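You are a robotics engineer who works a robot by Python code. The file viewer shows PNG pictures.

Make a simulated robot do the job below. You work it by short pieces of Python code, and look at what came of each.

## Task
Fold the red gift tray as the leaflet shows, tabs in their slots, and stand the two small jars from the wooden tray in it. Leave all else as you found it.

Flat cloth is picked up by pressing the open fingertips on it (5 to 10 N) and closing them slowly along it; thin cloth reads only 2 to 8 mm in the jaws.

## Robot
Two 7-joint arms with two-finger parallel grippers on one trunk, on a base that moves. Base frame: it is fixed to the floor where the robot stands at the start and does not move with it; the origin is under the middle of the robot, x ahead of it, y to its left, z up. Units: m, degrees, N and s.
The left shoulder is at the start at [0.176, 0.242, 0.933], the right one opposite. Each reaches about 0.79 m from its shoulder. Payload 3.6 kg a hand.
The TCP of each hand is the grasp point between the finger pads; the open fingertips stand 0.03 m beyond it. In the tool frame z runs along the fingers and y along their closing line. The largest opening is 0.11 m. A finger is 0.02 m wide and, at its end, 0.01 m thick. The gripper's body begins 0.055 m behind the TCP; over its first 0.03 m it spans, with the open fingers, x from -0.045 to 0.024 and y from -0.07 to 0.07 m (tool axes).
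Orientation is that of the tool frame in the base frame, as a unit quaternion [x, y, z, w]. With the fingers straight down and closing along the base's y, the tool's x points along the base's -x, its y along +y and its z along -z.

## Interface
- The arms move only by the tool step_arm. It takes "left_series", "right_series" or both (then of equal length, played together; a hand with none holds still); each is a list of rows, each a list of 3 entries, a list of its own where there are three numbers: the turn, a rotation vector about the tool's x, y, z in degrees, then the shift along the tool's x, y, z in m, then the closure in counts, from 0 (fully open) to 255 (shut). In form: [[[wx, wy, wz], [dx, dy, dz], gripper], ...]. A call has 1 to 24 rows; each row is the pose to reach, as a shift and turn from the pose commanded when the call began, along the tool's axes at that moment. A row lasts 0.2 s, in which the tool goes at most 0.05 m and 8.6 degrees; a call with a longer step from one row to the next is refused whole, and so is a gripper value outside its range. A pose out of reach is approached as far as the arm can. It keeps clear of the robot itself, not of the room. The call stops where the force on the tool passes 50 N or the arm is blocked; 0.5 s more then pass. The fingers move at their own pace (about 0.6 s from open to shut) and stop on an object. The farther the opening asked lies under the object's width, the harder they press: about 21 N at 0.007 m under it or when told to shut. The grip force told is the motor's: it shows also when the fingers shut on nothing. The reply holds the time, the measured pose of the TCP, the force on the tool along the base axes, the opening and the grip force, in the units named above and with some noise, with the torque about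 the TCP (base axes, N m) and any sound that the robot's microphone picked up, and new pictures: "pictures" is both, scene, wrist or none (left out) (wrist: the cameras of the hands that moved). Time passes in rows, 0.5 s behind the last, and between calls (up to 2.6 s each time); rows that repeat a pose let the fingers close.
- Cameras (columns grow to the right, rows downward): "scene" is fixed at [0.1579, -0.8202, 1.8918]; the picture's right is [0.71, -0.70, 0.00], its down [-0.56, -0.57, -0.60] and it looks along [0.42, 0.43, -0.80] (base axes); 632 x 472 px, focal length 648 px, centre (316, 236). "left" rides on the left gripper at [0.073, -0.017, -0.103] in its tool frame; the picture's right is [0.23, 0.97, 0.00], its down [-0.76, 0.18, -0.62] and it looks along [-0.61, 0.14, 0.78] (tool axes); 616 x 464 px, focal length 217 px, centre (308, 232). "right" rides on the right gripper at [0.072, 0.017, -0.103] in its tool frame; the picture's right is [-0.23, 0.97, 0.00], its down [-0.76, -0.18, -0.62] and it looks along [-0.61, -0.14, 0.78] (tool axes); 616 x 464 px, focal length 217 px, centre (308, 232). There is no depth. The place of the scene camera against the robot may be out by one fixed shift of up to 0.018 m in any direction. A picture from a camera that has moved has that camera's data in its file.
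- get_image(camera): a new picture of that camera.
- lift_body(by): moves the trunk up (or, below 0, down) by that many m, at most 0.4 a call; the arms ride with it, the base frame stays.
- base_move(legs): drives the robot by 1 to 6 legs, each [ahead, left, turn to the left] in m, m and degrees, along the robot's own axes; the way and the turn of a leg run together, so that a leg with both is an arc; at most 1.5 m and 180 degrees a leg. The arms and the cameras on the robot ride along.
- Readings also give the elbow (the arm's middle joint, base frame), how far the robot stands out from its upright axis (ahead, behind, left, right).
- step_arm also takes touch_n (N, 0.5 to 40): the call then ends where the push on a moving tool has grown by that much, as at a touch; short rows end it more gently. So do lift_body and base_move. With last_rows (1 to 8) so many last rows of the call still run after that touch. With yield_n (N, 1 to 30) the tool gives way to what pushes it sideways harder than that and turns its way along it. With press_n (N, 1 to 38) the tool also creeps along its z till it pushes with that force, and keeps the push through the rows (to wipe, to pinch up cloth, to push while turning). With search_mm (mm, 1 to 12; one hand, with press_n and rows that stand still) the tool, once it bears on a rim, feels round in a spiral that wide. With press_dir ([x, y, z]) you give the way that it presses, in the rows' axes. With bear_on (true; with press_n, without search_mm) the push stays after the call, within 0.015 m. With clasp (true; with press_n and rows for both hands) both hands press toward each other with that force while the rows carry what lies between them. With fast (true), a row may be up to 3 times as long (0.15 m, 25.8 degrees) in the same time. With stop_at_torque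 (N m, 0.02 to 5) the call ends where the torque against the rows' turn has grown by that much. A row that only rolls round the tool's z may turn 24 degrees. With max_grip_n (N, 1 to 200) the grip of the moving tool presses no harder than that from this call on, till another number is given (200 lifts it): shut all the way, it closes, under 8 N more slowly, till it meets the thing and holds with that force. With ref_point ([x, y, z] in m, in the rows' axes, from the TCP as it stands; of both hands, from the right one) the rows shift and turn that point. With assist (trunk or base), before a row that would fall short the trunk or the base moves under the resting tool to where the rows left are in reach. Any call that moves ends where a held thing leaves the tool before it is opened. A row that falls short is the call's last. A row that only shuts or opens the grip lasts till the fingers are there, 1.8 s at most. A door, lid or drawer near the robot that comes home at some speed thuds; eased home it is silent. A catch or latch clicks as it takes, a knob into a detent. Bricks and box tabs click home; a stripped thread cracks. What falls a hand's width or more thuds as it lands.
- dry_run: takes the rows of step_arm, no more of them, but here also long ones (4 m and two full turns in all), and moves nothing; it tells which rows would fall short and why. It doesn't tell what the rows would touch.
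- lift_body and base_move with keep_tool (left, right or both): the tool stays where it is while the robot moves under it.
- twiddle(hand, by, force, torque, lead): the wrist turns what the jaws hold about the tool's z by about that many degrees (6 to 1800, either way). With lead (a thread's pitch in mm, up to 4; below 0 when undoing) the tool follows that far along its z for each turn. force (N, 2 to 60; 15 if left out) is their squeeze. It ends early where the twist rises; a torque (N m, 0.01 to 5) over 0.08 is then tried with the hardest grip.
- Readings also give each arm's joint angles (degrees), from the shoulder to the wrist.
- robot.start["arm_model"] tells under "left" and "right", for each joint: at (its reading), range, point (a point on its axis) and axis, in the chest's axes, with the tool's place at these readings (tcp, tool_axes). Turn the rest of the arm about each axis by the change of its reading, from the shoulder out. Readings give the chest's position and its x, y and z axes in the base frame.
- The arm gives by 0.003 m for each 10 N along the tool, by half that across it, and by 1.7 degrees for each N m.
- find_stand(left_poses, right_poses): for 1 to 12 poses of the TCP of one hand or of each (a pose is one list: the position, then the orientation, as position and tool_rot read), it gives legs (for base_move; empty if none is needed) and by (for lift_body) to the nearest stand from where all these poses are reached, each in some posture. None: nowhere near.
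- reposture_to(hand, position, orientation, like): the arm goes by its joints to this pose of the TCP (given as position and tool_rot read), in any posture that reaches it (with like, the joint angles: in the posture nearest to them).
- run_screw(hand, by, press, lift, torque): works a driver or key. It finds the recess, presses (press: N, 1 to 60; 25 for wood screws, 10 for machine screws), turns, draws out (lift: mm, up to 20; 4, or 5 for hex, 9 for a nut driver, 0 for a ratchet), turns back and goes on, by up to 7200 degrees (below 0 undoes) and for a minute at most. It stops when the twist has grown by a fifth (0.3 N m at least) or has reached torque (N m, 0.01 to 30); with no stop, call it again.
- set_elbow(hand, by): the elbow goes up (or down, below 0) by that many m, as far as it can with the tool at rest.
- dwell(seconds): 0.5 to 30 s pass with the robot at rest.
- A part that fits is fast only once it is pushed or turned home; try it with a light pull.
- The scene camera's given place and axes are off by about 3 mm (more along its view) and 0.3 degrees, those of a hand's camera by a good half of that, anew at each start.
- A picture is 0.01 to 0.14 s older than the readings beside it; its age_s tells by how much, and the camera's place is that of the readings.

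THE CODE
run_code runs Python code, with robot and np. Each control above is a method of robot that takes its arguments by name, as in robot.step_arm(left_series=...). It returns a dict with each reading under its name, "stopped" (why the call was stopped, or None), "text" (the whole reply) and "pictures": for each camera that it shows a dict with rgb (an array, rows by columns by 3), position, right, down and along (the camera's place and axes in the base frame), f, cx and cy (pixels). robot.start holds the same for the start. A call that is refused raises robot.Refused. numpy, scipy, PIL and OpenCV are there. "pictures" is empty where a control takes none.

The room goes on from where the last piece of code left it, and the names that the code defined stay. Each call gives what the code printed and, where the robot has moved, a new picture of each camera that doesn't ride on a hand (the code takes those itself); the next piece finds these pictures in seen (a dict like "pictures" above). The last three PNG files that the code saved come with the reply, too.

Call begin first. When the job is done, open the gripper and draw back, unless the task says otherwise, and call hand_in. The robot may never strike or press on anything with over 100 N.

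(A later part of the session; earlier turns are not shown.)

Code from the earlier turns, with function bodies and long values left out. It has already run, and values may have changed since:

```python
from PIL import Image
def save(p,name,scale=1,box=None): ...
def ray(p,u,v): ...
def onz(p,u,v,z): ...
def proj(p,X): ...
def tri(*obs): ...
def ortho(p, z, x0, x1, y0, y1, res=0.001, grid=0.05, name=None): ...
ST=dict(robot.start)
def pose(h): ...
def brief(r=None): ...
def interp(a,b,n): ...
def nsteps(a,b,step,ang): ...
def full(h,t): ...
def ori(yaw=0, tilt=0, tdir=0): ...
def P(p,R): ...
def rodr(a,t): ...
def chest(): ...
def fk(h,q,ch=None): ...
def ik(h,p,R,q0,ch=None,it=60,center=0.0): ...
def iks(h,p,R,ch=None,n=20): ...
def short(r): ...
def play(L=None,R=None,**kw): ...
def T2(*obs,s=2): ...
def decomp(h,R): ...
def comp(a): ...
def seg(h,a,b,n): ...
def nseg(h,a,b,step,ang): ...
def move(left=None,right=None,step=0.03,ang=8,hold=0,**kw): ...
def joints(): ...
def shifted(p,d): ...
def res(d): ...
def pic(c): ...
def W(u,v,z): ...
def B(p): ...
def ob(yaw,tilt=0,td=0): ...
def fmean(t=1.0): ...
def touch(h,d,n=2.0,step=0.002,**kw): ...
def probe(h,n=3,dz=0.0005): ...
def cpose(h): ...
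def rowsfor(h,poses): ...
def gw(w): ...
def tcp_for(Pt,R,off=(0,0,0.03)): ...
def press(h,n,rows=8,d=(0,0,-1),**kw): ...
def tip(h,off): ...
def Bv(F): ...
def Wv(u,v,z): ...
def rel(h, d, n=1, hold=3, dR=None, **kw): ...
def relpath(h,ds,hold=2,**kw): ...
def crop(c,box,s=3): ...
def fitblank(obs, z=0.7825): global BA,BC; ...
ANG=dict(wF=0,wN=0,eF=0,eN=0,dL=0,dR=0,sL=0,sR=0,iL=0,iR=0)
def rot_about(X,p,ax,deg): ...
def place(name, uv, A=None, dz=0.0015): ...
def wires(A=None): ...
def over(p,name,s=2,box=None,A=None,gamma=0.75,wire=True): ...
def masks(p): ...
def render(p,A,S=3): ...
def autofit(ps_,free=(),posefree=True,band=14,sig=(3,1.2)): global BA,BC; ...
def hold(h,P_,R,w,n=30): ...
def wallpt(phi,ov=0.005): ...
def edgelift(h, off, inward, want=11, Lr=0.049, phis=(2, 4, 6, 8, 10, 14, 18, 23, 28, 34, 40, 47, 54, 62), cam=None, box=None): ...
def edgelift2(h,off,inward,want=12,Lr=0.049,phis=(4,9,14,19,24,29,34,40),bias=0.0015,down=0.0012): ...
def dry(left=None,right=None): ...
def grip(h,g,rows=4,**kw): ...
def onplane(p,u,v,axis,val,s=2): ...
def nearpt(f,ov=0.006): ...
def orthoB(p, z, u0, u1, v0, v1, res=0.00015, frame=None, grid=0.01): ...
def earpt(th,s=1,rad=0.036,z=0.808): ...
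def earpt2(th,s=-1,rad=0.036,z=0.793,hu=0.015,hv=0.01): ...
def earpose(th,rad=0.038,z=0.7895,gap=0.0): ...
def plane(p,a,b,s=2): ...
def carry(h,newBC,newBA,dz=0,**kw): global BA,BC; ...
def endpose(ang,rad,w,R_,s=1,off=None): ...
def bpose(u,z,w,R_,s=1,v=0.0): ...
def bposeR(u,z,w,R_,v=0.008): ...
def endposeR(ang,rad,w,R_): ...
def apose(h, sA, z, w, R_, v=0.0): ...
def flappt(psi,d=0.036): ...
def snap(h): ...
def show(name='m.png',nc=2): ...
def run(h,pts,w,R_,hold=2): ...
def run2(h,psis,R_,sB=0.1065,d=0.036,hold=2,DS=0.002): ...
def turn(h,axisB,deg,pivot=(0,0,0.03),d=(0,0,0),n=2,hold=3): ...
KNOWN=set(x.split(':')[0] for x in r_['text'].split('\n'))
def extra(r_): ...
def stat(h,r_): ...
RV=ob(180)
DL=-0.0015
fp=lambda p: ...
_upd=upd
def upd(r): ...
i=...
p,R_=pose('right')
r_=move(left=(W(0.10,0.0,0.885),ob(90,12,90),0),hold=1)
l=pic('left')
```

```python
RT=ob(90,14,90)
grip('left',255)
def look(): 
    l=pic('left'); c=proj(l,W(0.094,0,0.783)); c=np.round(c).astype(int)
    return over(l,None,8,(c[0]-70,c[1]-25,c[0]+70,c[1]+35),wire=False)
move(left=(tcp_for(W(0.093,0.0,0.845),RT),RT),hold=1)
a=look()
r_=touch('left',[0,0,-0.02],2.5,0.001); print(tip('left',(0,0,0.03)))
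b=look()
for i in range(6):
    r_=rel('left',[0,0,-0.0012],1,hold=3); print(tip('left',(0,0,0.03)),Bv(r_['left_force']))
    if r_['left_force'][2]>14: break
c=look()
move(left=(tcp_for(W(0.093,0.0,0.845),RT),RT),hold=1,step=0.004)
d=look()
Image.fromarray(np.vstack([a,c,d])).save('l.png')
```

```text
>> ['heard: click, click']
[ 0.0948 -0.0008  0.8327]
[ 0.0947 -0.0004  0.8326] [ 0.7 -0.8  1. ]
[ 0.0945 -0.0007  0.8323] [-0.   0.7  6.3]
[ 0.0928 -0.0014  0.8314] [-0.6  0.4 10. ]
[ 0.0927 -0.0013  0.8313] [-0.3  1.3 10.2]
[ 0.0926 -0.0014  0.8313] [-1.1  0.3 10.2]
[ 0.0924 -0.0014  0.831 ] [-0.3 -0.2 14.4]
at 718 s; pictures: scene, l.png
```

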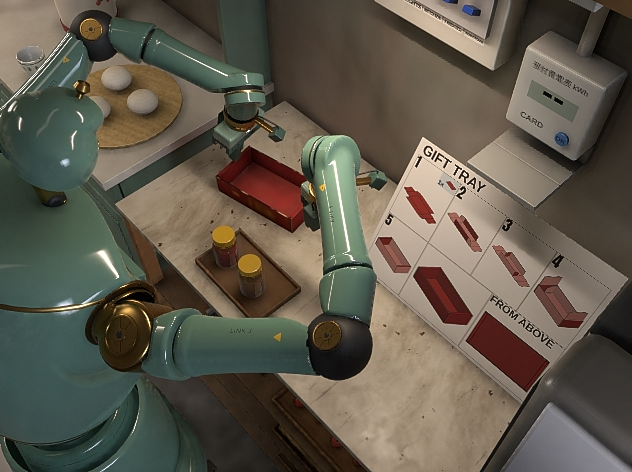

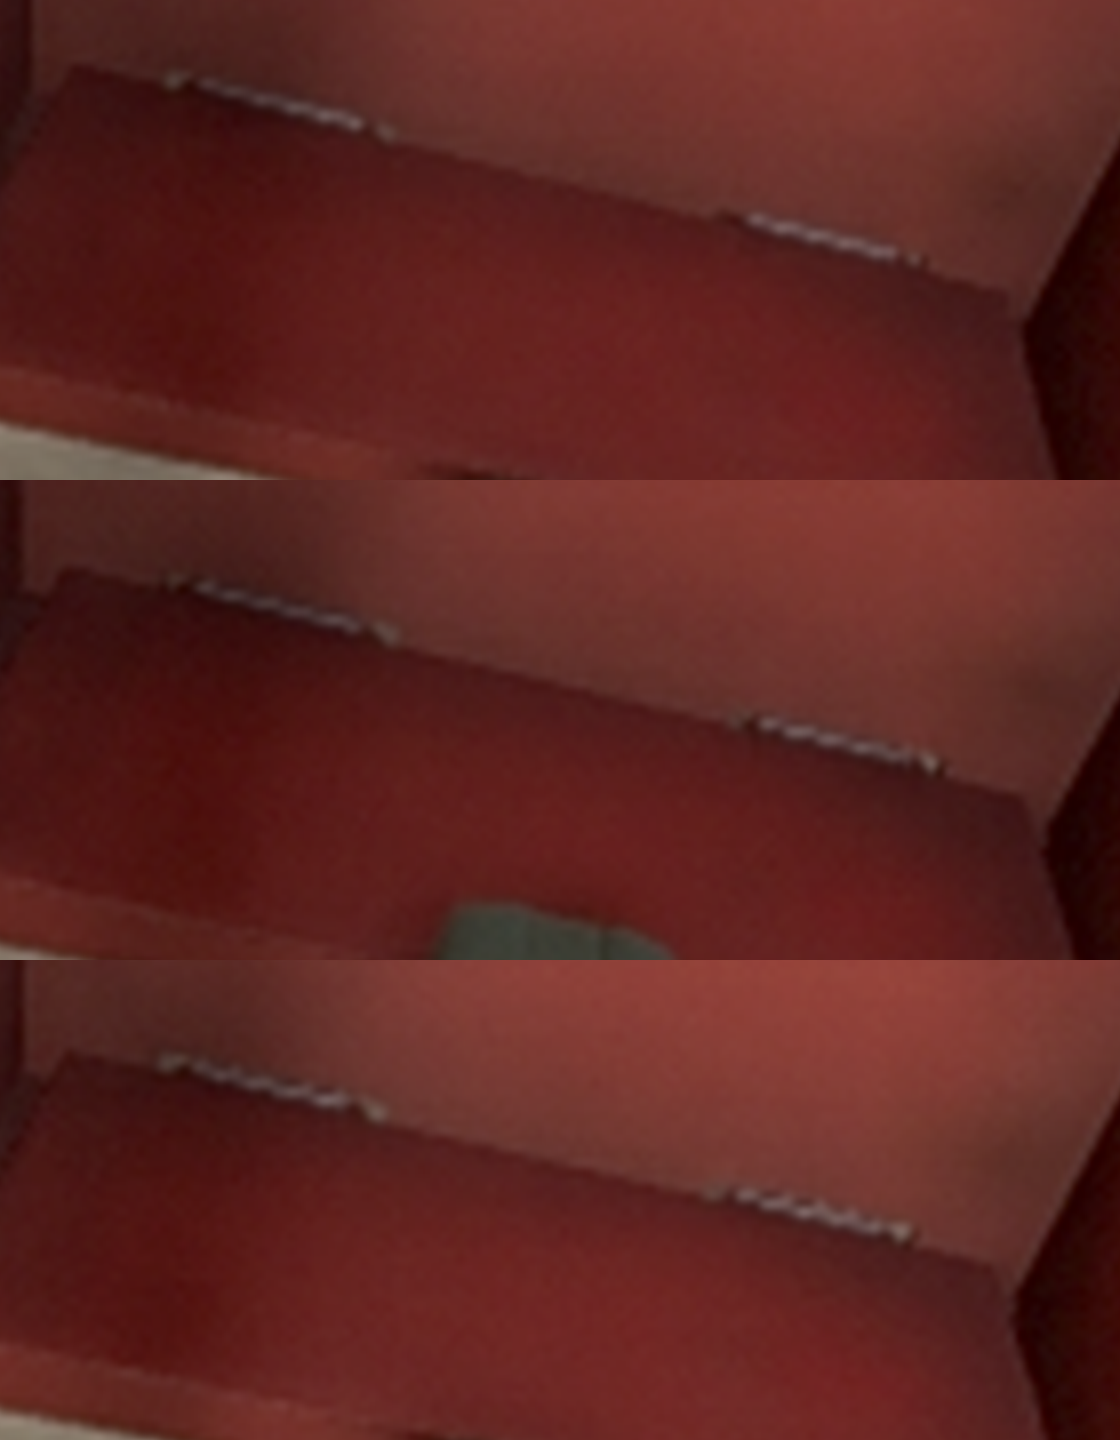

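```python
move(left=(W(0.03,0,0.91),ob(180)))
RT=ob(270,14,-90)
r_=move(left=(tcp_for(W(-0.095,0.0,0.86),RT),RT),hold=1); brief(r_); joints()
def look(): 
    l=pic('left'); c=proj(l,W(-0.094,0,0.783)); c=np.round(c).astype(int)
    return over(l,None,8,(c[0]-70,c[1]-25,c[0]+70,c[1]+35),wire=False)
r_=move(left=(tcp_for(W(-0.095,0.0,0.845),RT),RT),hold=1)
over(pic('left'),'l2.png',3,(150,20,470,260))
a=look()
```

```text
t=723.8 stop=None
  l p=[ 0.7582 -0.1407  0.8884] F=[-0.1, 0.4, 0.5] T=[0.02, -0.03, -0.03] w=0.0000 g=15.7
  r p=[ 0.6599 -0.3305  0.9681] F=[0.8, -0.2, -0.3] T=[0.0, -0.04, -0.03] w=0.1099 g=0.1
  qL [127.9, -3.5, -108.9, 63.9, -82.5, 80.0, 137.9] el [0.5941, 0.1478, 1.1047] 
  qR [140.9, 57.7, -102.4, 110.5, -110.8, 120.7, 20.9] el [0.4637, -0.5383, 1.11]
at 725 s; pictures: scene, l2.png
```

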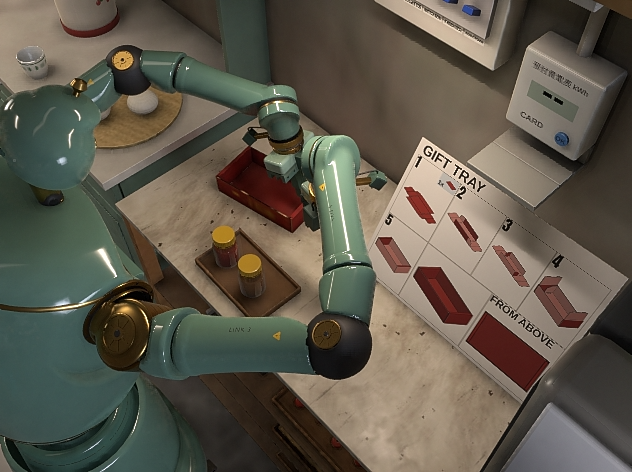

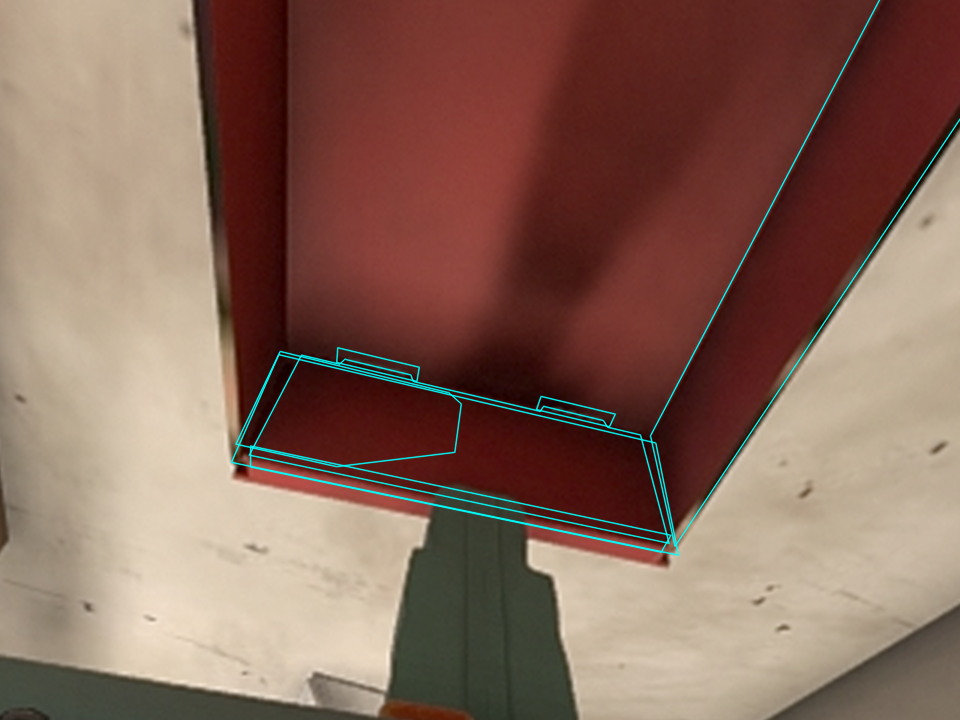

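```python
move(left=(tcp_for(W(-0.0975,0.0,0.845),RT),RT),hold=1)
r_=touch('left',[0,0,-0.02],2.5,0.001); print(tip('left',(0,0,0.03)))
for i in range(6):
    r_=rel('left',[0,0,-0.0012],1,hold=3); print(tip('left',(0,0,0.03)),Bv(r_['left_force']))
    if r_['left_force'][2]>14: break
c=look()
move(left=(tcp_for(W(-0.0975,0.0,0.845),RT),RT),hold=1,step=0.004)
d=look()
Image.fromarray(np.vstack([a,c,d])).save('l.png')
```

```text
>> ['heard: click, click']
[-0.0981 -0.0007  0.8302]
[-0.0978 -0.0007  0.83  ] [-0.7 -0.1  2.6]
[-0.0978 -0.0007  0.83  ] [-0.4 -0.8  2.7]
[-0.0965  0.      0.8303] [-0.4  0.2  7. ]
[-0.0966 -0.0001  0.8303] [-0.2 -1.1  9.1]
[-0.0969 -0.0007  0.8292] [ 0.3 -0.2 11.7]
[-0.0966 -0.0008  0.829 ] [ 1.   0.6 13.5]
at 736 s; pictures: scene, l.png
```

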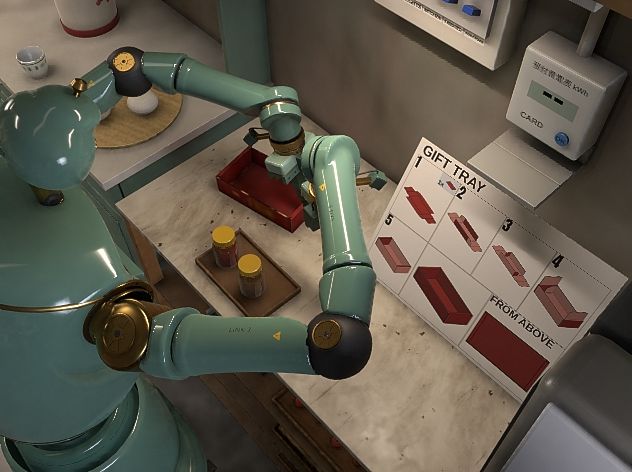

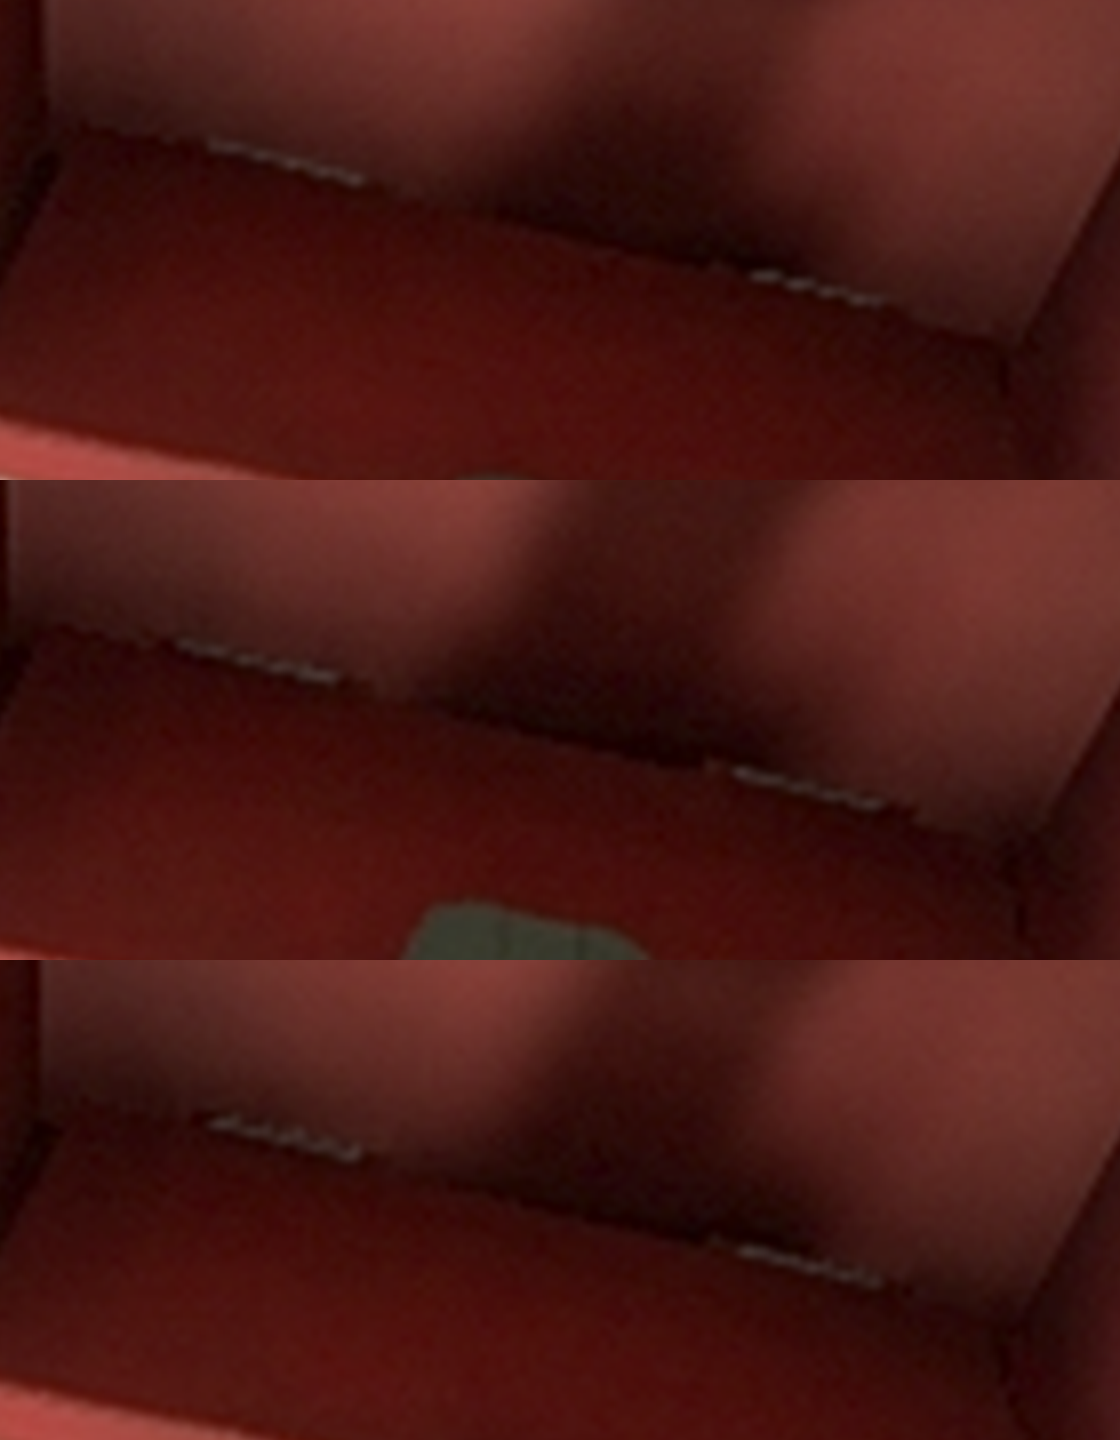

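```python
print('right end again')
r_=touch('left',[0,0,-0.02],6,0.001); print(tip('left',(0,0,0.03)),r_['left_force'])
move(left=(tcp_for(W(-0.0975,0.0,0.87),RT),RT),step=0.01)
move(left=(W(0.03,0,0.91),ob(180)))
RT=ob(90,14,90)
move(left=(tcp_for(W(0.093,0.0,0.86),RT),RT)); move(left=(tcp_for(W(0.093,0.0,0.843),RT),RT),hold=1)
print('left end again')
r_=touch('left',[0,0,-0.02],6,0.001); print(tip('left',(0,0,0.03)),r_['left_force'])
move(left=(tcp_for(W(0.093,0.0,0.87),RT),RT),step=0.01)
r_=move(left=(W(0.0,-0.03,0.93),ob(180,15,0),0),hold=1); joints()
l=pic('left'); ANG.update(wF=89,wN=89); autofit([l],('wF','wN'),band=8,sig=(2,1.2)); over(l,'l.png',2); over(l,'l2.png',4,(160,30,460,230),wire=False);
```

```text
right end again
[-0.0989  0.0009  0.8308] [-0.2, 0.1, 2.4]
left end again
[ 0.092  -0.0001  0.8312] [0.2, -0.9, 2.5]
  qL [140.1, 6.2, -109.1, 90.8, -100.7, 90.0, 62.7] el [0.5719, 0.1991, 1.1686] 
  qR [140.9, 57.7, -102.4, 110.5, -110.8, 120.7, 20.9] el [0.4637, -0.5383, 1.11]
BC [ 0.7441 -0.0599] BA 10.04 {'wF': 91.5, 'wN': 92.9} rms 0.093
at 755 s; pictures: scene, l.png, l2.png
```

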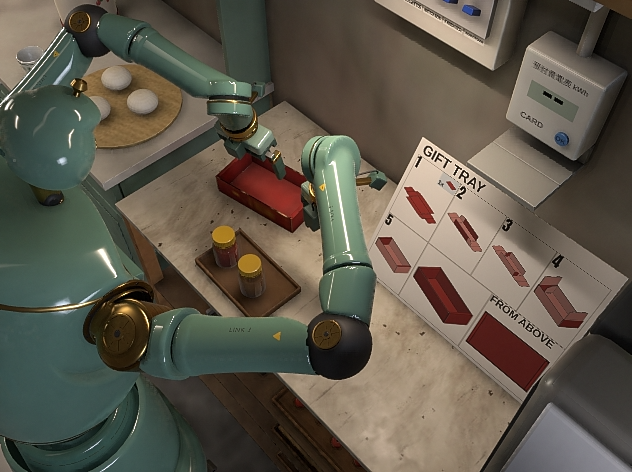

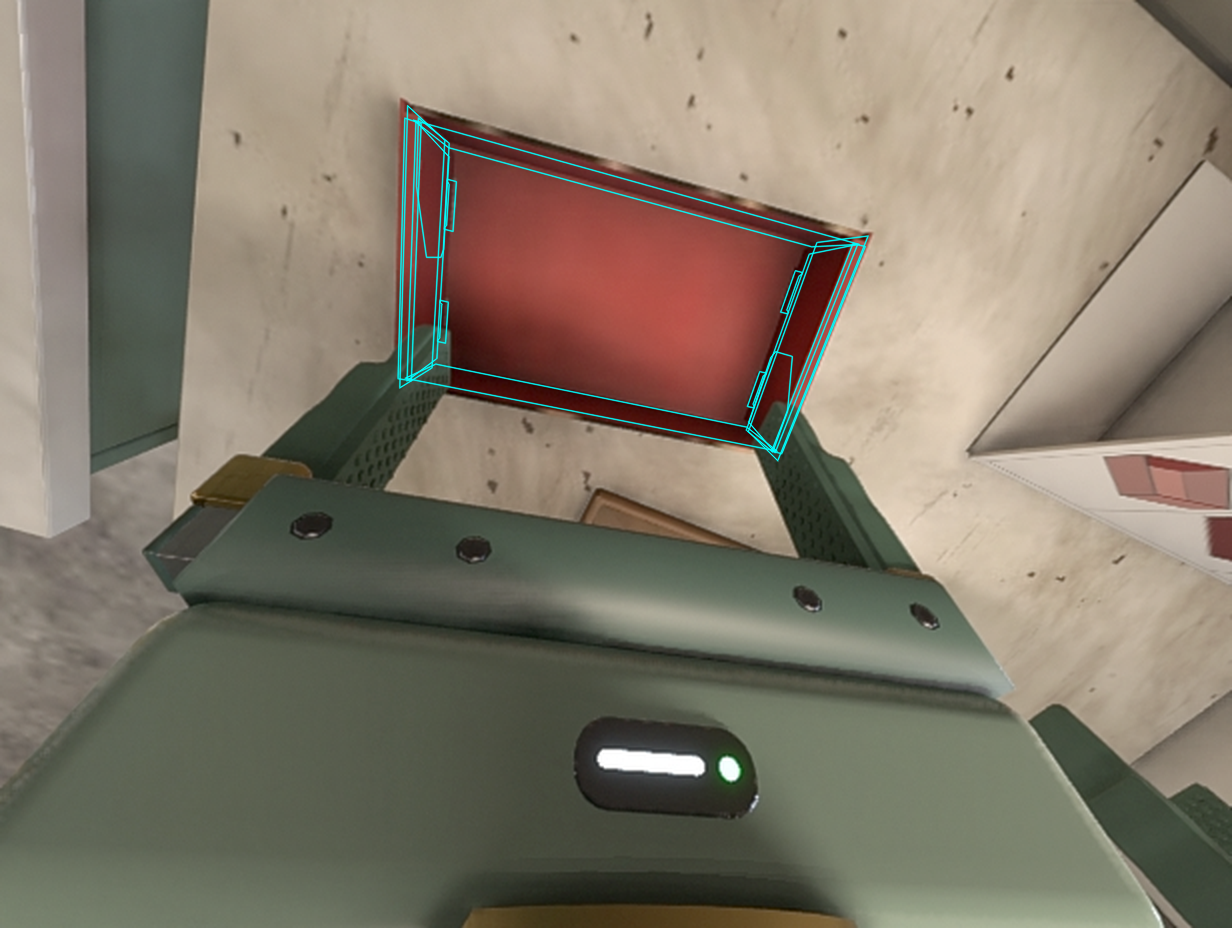

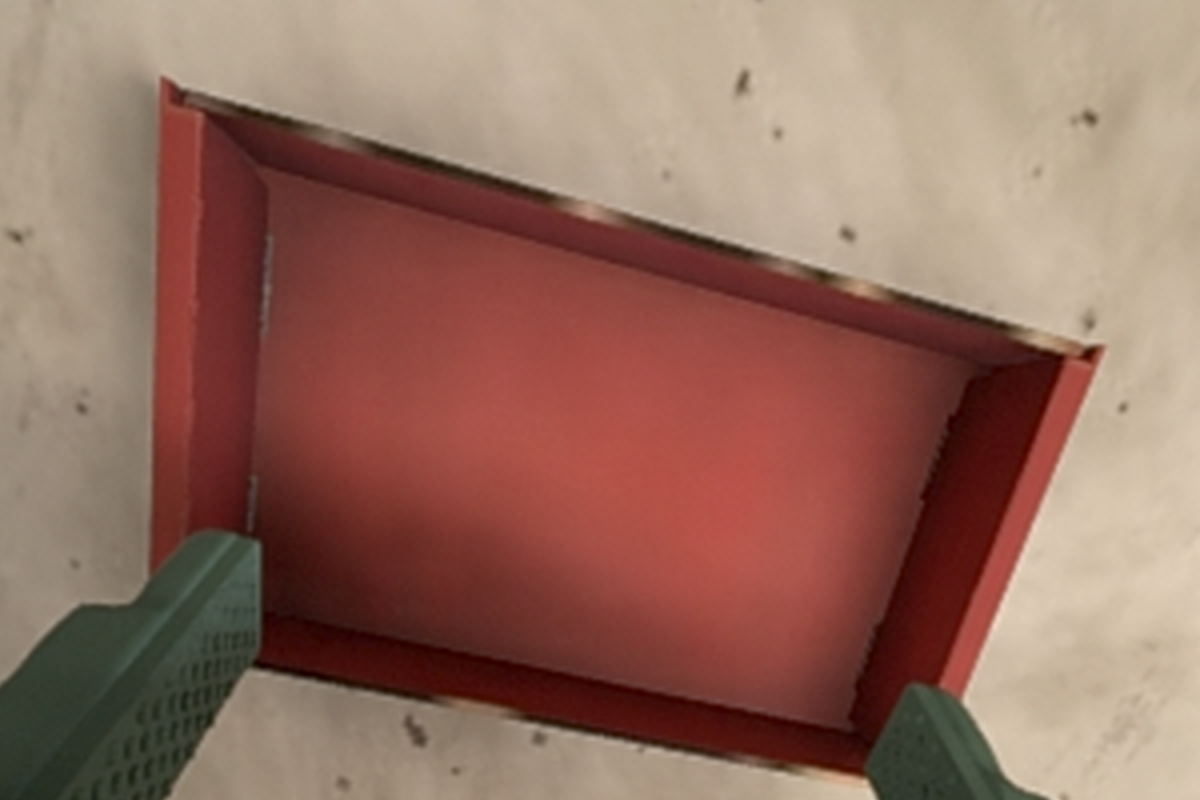

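```python
BC=np.array([0.7443,-0.0592]); BA=10.0
move(right=([0.58,-0.45,1.0],ori(-200,0,0),0))
r_=move(left=([0.54,-0.13,0.97],ori(200,5,0),0),hold=1); brief(r_); joints()
j1=pic('left'); s=pic('scene'); save(j1,'l.png',2)
r_=move(left=([0.57,-0.17,0.95],ori(270,5,-90),0),hold=1); brief(r_); joints()
j2=pic('left'); save(j2,'l2.png',2)
save(s,'s.png',8,(190,215,310,330))
```

```text
t=758.6 stop=None
  l p=[ 0.5412 -0.1308  0.9688] F=[-0.5, -0.2, -0.8] T=[0.01, -0.02, 0.04] w=0.1099 g=0.0
  r p=[ 0.5805 -0.4502  1.    ] F=[0.5, 0.0, -0.1] T=[0.02, -0.03, -0.03] w=0.1099 g=0.0
  qL [145.4, -1.6, -93.2, 102.9, -89.4, 96.2, 91.7] el [0.5491, 0.1548, 1.1978] 
  qR [159.8, 79.8, -110.7, 116.1, -128.0, 146.7, -0.1] el [0.3609, -0.5904, 1.0723]
t=761.0 stop=None
  l p=[ 0.5692 -0.1705  0.9521] F=[-0.3, 0.1, 0.6] T=[-0.01, -0.02, 0.0] w=0.1099 g=0.1
  r p=[ 0.5803 -0.4503  1.0002] F=[-0.3, 0.2, 0.1] T=[-0.01, 0.0, 0.01] w=0.1099 g=0.0
  qL [138.7, -5.1, -94.5, 92.6, -88.7, 92.2, 157.3] el [0.5671, 0.1338, 1.1637] 
  qR [159.8, 79.8, -110.7, 116.1, -128.0, 146.7, -0.1] el [0.3581, -0.5938, 1.0722]
at 761 s; pictures: scene, l.png, l2.png, s.png
```

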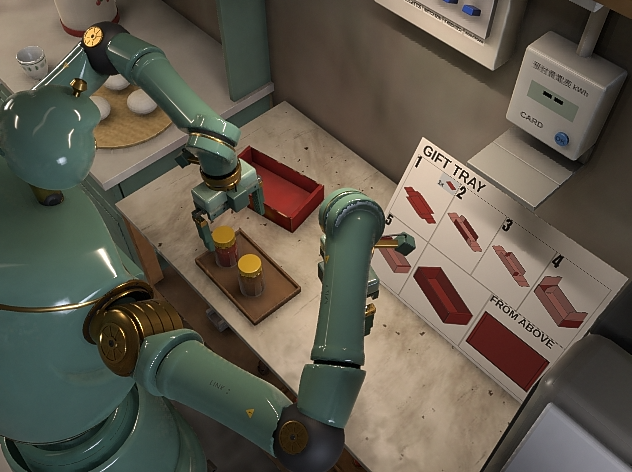

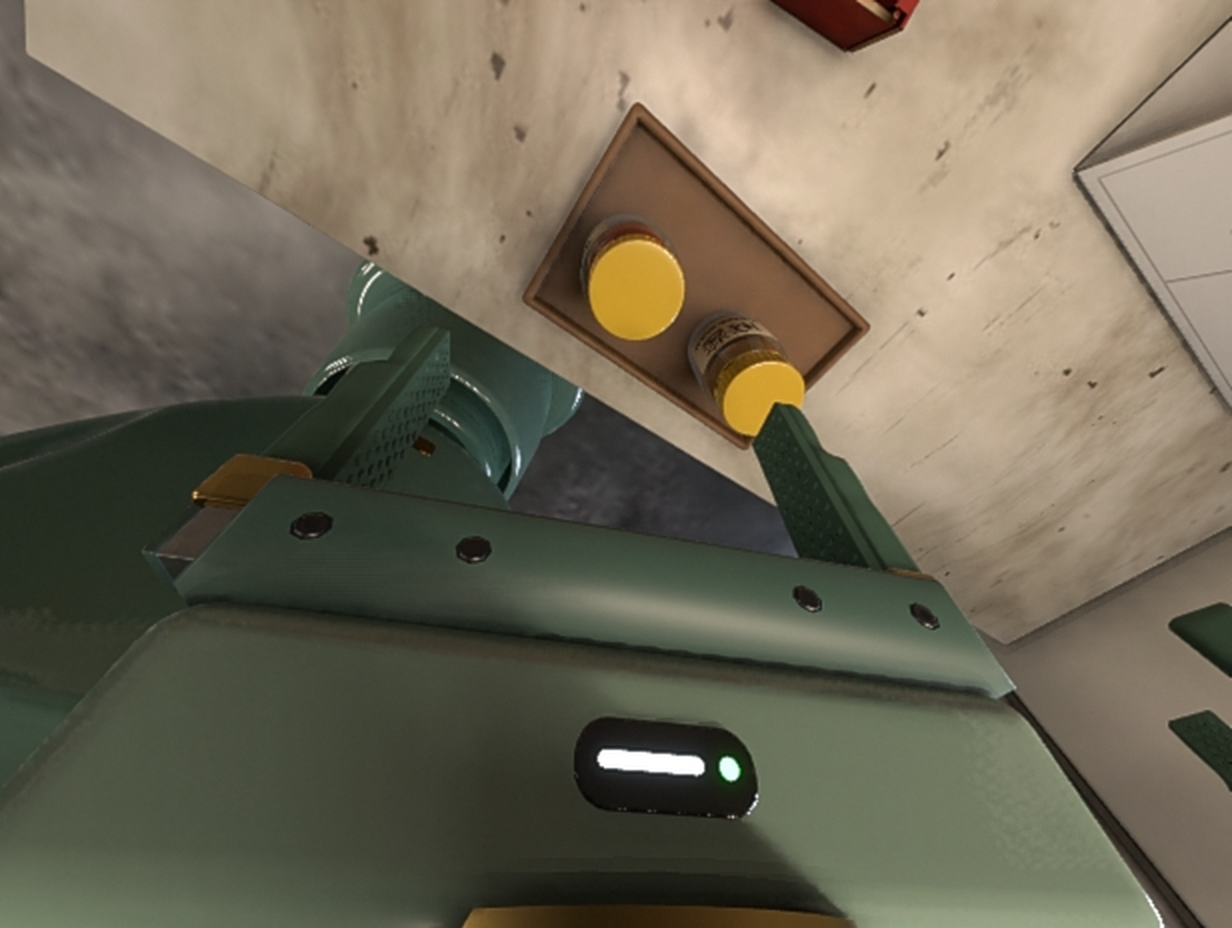

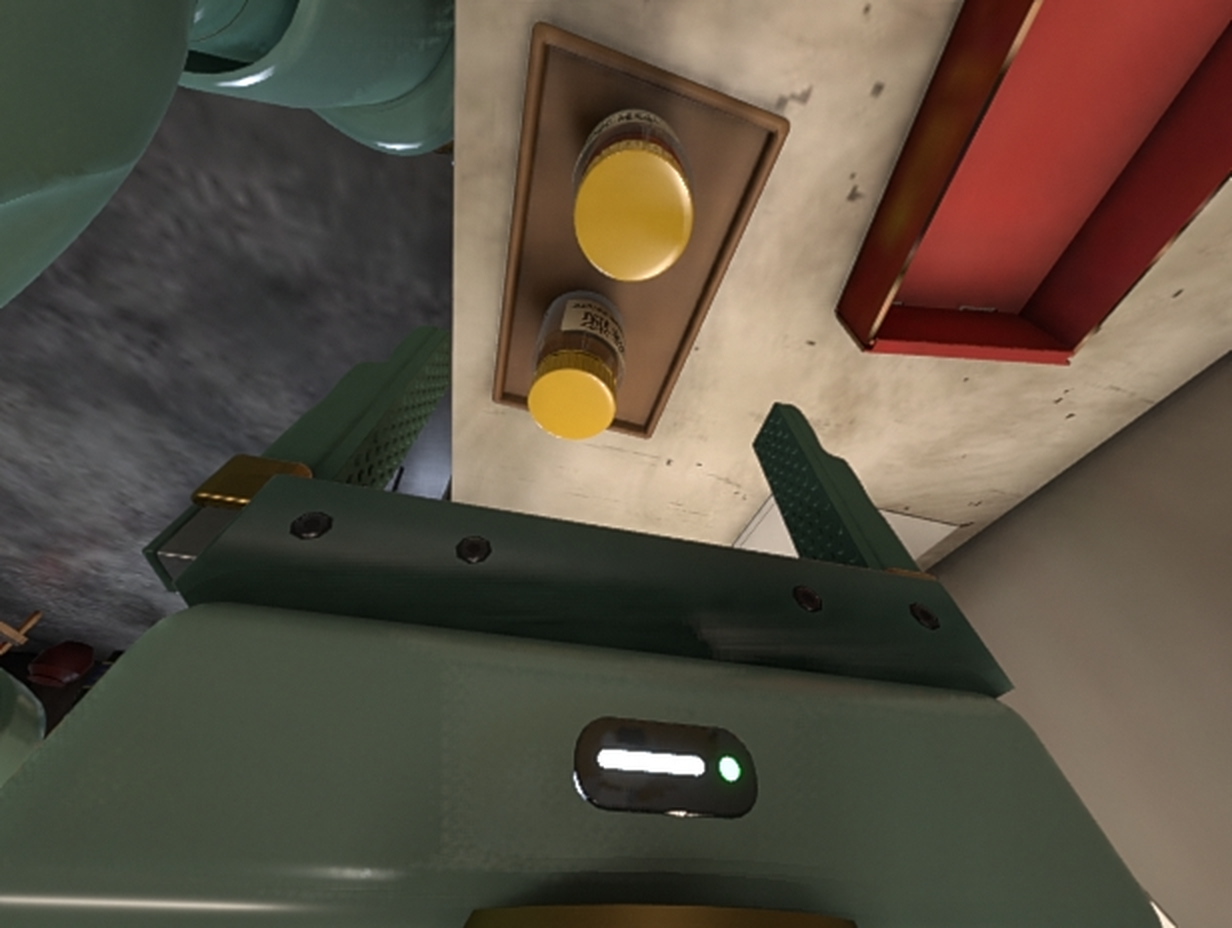

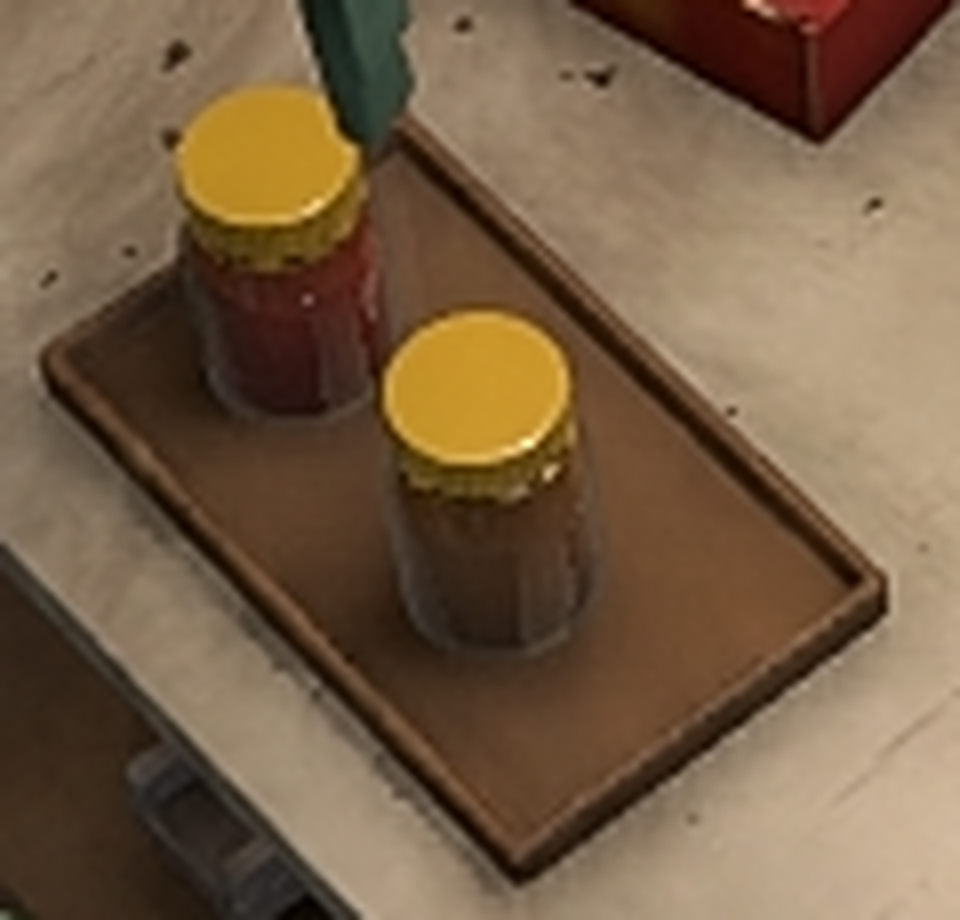

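```python
J1,e=tri((j1,636/2,289/2),(j2,633/2,217/2),(s,190+268/8,215+155/8)); print(J1,e)
J2,e=tri((j1,763/2,399/2),(j2,572/2,404/2),(s,190+477/8,215+387/8)); print(J2,e)
print('lid dia',np.linalg.norm(onz(j1,588/2,289/2,J1[2])-onz(j1,684/2,289/2,J1[2])),np.linalg.norm(onz(j2,528/2,404/2,J2[2])-onz(j2,616/2,404/2,J2[2])))
print('body dia',np.linalg.norm(onz(s,190+388/8,215+520/8,0.825)-onz(s,190+602/8,215+510/8,0.825)))
for z in(0.786,0.80,0.82,0.84,0.855): print(z,(proj(s,[J2[0],J2[1],z])-[190,215])*8)
```

```text
[ 0.5652 -0.1284  0.8712] [array([-1.,  1.]), array([1.9, 0.8]), array([-0. ,  0.2])]
[ 0.5566 -0.2161  0.8712] [array([-0.7,  0.3]), array([1.1, 0.7]), array([-0.2,  0.2])]
lid dia 0.04326423528488727 0.04381683900350301
body dia 0.05207739136969114
0.786 [503.3679 580.0561]
0.8 [498.9707 549.9485]
0.82 [492.5544 506.0162]
0.84 [485.9743 460.9621]
0.855 [480.9278 426.4094]
at 761 s; pictures: none, as the robot has not moved
```

```python
RJ=ori(262)
r_=move(left=([J1[0],J1[1],0.93],RJ,gw(0.085)),hold=2)
r_=move(left=([J1[0],J1[1],0.851],RJ),step=0.008,touch_n=4,hold=1); brief(r_); joints()
over(pic('left'),'l.png',2,(0,0,616,300),wire=False);
```

```text
t=765.5 stop=None
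  l p=[ 0.5654 -0.1281  0.8488] F=[0.3, -0.2, 0.6] T=[0.0, -0.04, 0.0] w=0.0850 g=0.1
  r p=[ 0.5804 -0.4503  1.0001] F=[0.1, -0.3, -0.4] T=[0.0, 0.0, -0.01] w=0.1099 g=0.1
  qL [130.7, -2.9, -103.7, 103.3, -96.1, 85.0, 157.7] el [0.5881, 0.1508, 1.1199] 
  qR [159.8, 79.8, -110.7, 116.1, -128.0, 146.7, -0.1] el [0.3581, -0.5938, 1.0722]
at 765 s; pictures: scene, l.png
```

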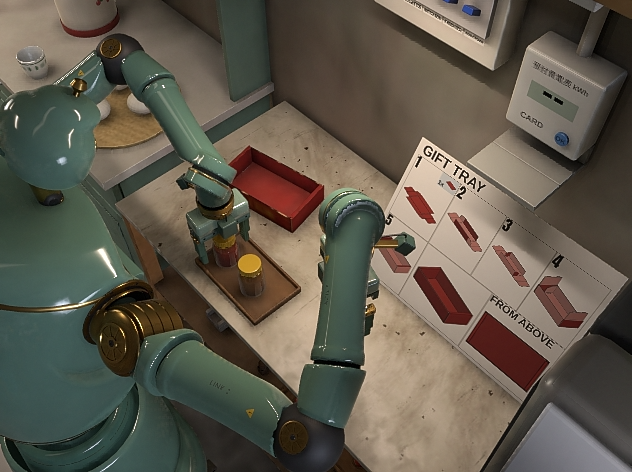

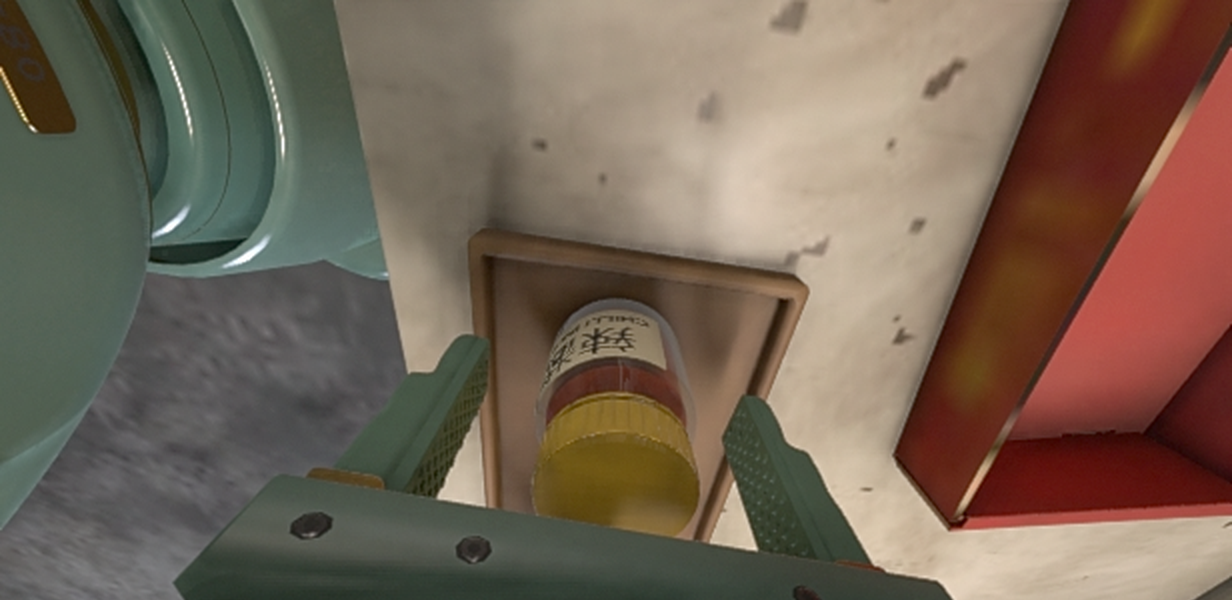

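```python
print(pose('left')); print(pose('right'))
print(ST['text'])
p=pic('scene'); save(p,'a.png',2)
p=pic('left'); save(p,'b.png',2)
```

```text
(array([ 0.5654, -0.1281,  0.8488]), Rotation.from_matrix(array([[ 0.1396,  0.9902, -0.0028],
                            [ 0.9902, -0.1396,  0.0002],
                            [-0.0002, -0.0028, -1.    ]])))
(array([ 0.5804, -0.4503,  1.0001]), Rotation.from_matrix(array([[ 0.9395, -0.3426, -0.0027],
                            [-0.3426, -0.9395, -0.0036],
                            [-0.0013,  0.0043, -1.    ]])))
time_s: 765.5
left_position: [0.5654, -0.1281, 0.8488]
left_tool_rot: [0.755, 0.656, -0.001, -0.001]
left_force: [0.3, -0.2, 0.6]
left_wrist_torque: [0.0, -0.04, 0.0]
left_grip_width: 0.085
left_grasp_force: 0.1
left_joint angles: [130.7, -2.9, -103.7, 103.3, -96.1, 85.0, 157.7]
left_elbow: [0.5881, 0.1508, 1.1199]
right_position: [0.5804, -0.4503, 1.0001]
right_tool_rot: [0.985, -0.174, -0.001, 0.002]
right_force: [0.1, -0.3, -0.4]
right_wrist_torque: [0.0, 0.0, -0.01]
right_grip_width: 0.1099
right_grasp_force: 0.1
right_joint angles: [159.8, 79.8, -110.7, 116.1, -128.0, 146.7, -0.1]
right_elbow: [0.3581, -0.5938, 1.0722]
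left joints allow a turn about the tool's z of: [330.0, -10.0]
trunk travel left (down, up): [-0.135, 0.628]
robot x, y, heading: [0.1577, -0.0504, 0.2]
stands out: [0.511, 0.319, 0.297, 0.612]
chest position: [0.2785, -0.0501, 1.0221]
chest axes: [[0.9433, 0.0022, -0.3321], [-0.0022, 1.0, 0.0003], [0.3321, 0.0005, 0.9433]]
at 765 s; pictures: a.png, b.png
```

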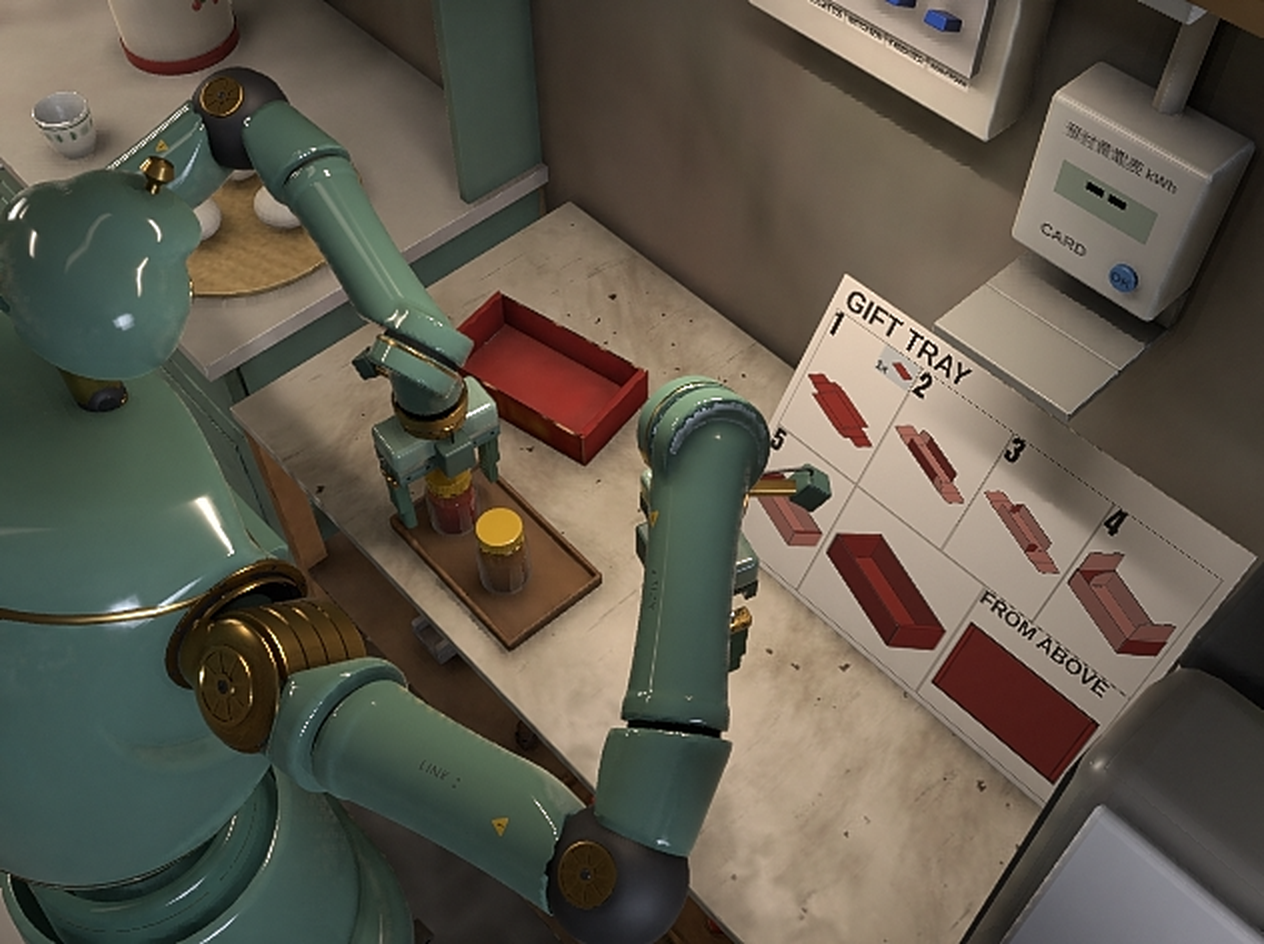

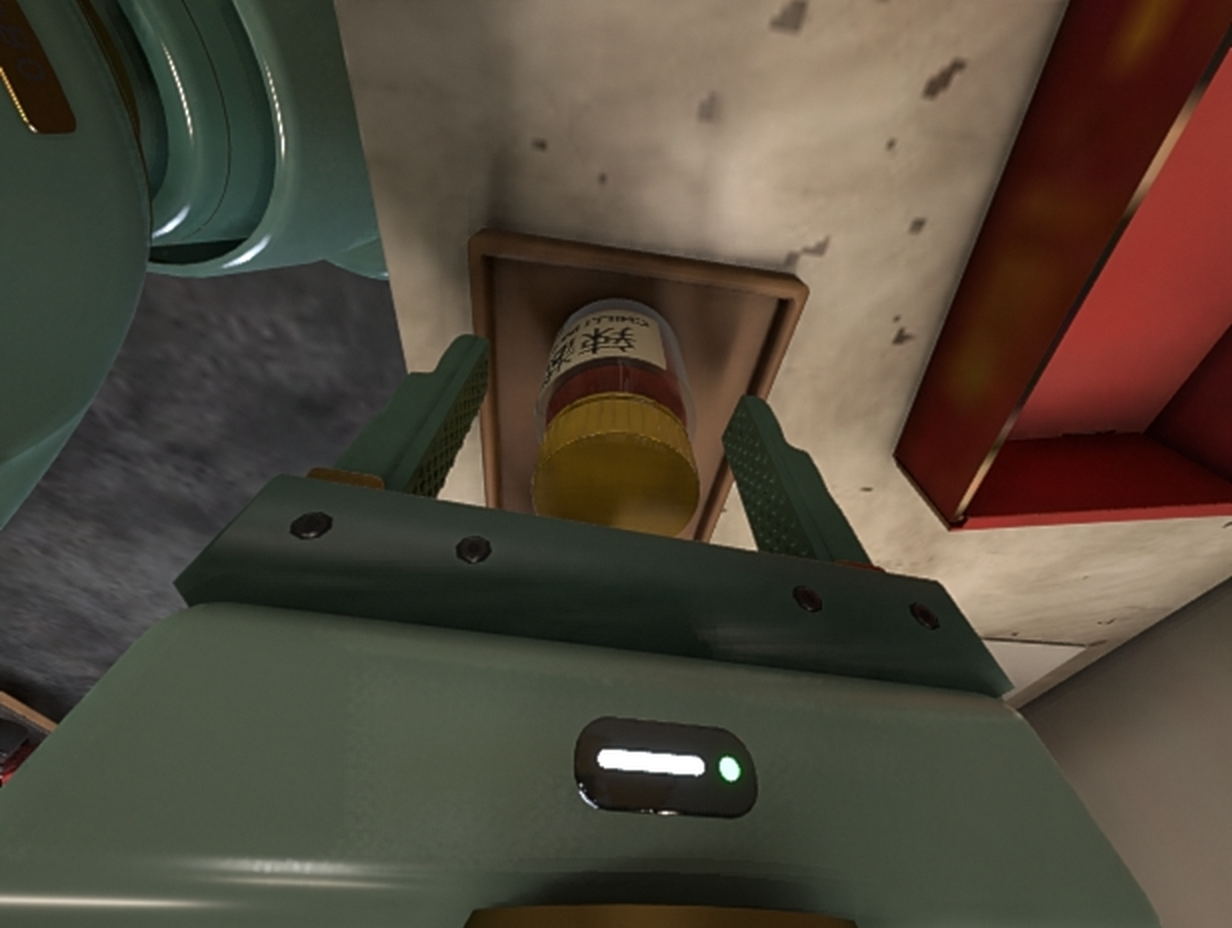

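```python
r=grip('left',255,5)
print(ST['left_grip_width'],ST['left_grasp_force'],ST['left_force'])
r=rel('left',[0,0,0.02],4,hold=2)
print(ST['left_position'],ST['left_grip_width'],ST['left_grasp_force'],ST['left_force'],ST['stopped'])
p=pic('left'); save(p,'b.png',2)
p=pic('scene'); save(p,'a.png',4,(160,130,340,330))
```

```text
0.0512 21.4 [0.2, -0.7, 0.2]
[0.5649, -0.1271, 0.8689] 0.0512 21.3 [0.4, -0.6, -2.5] None
at 768 s; pictures: scene, b.png, a.png
```

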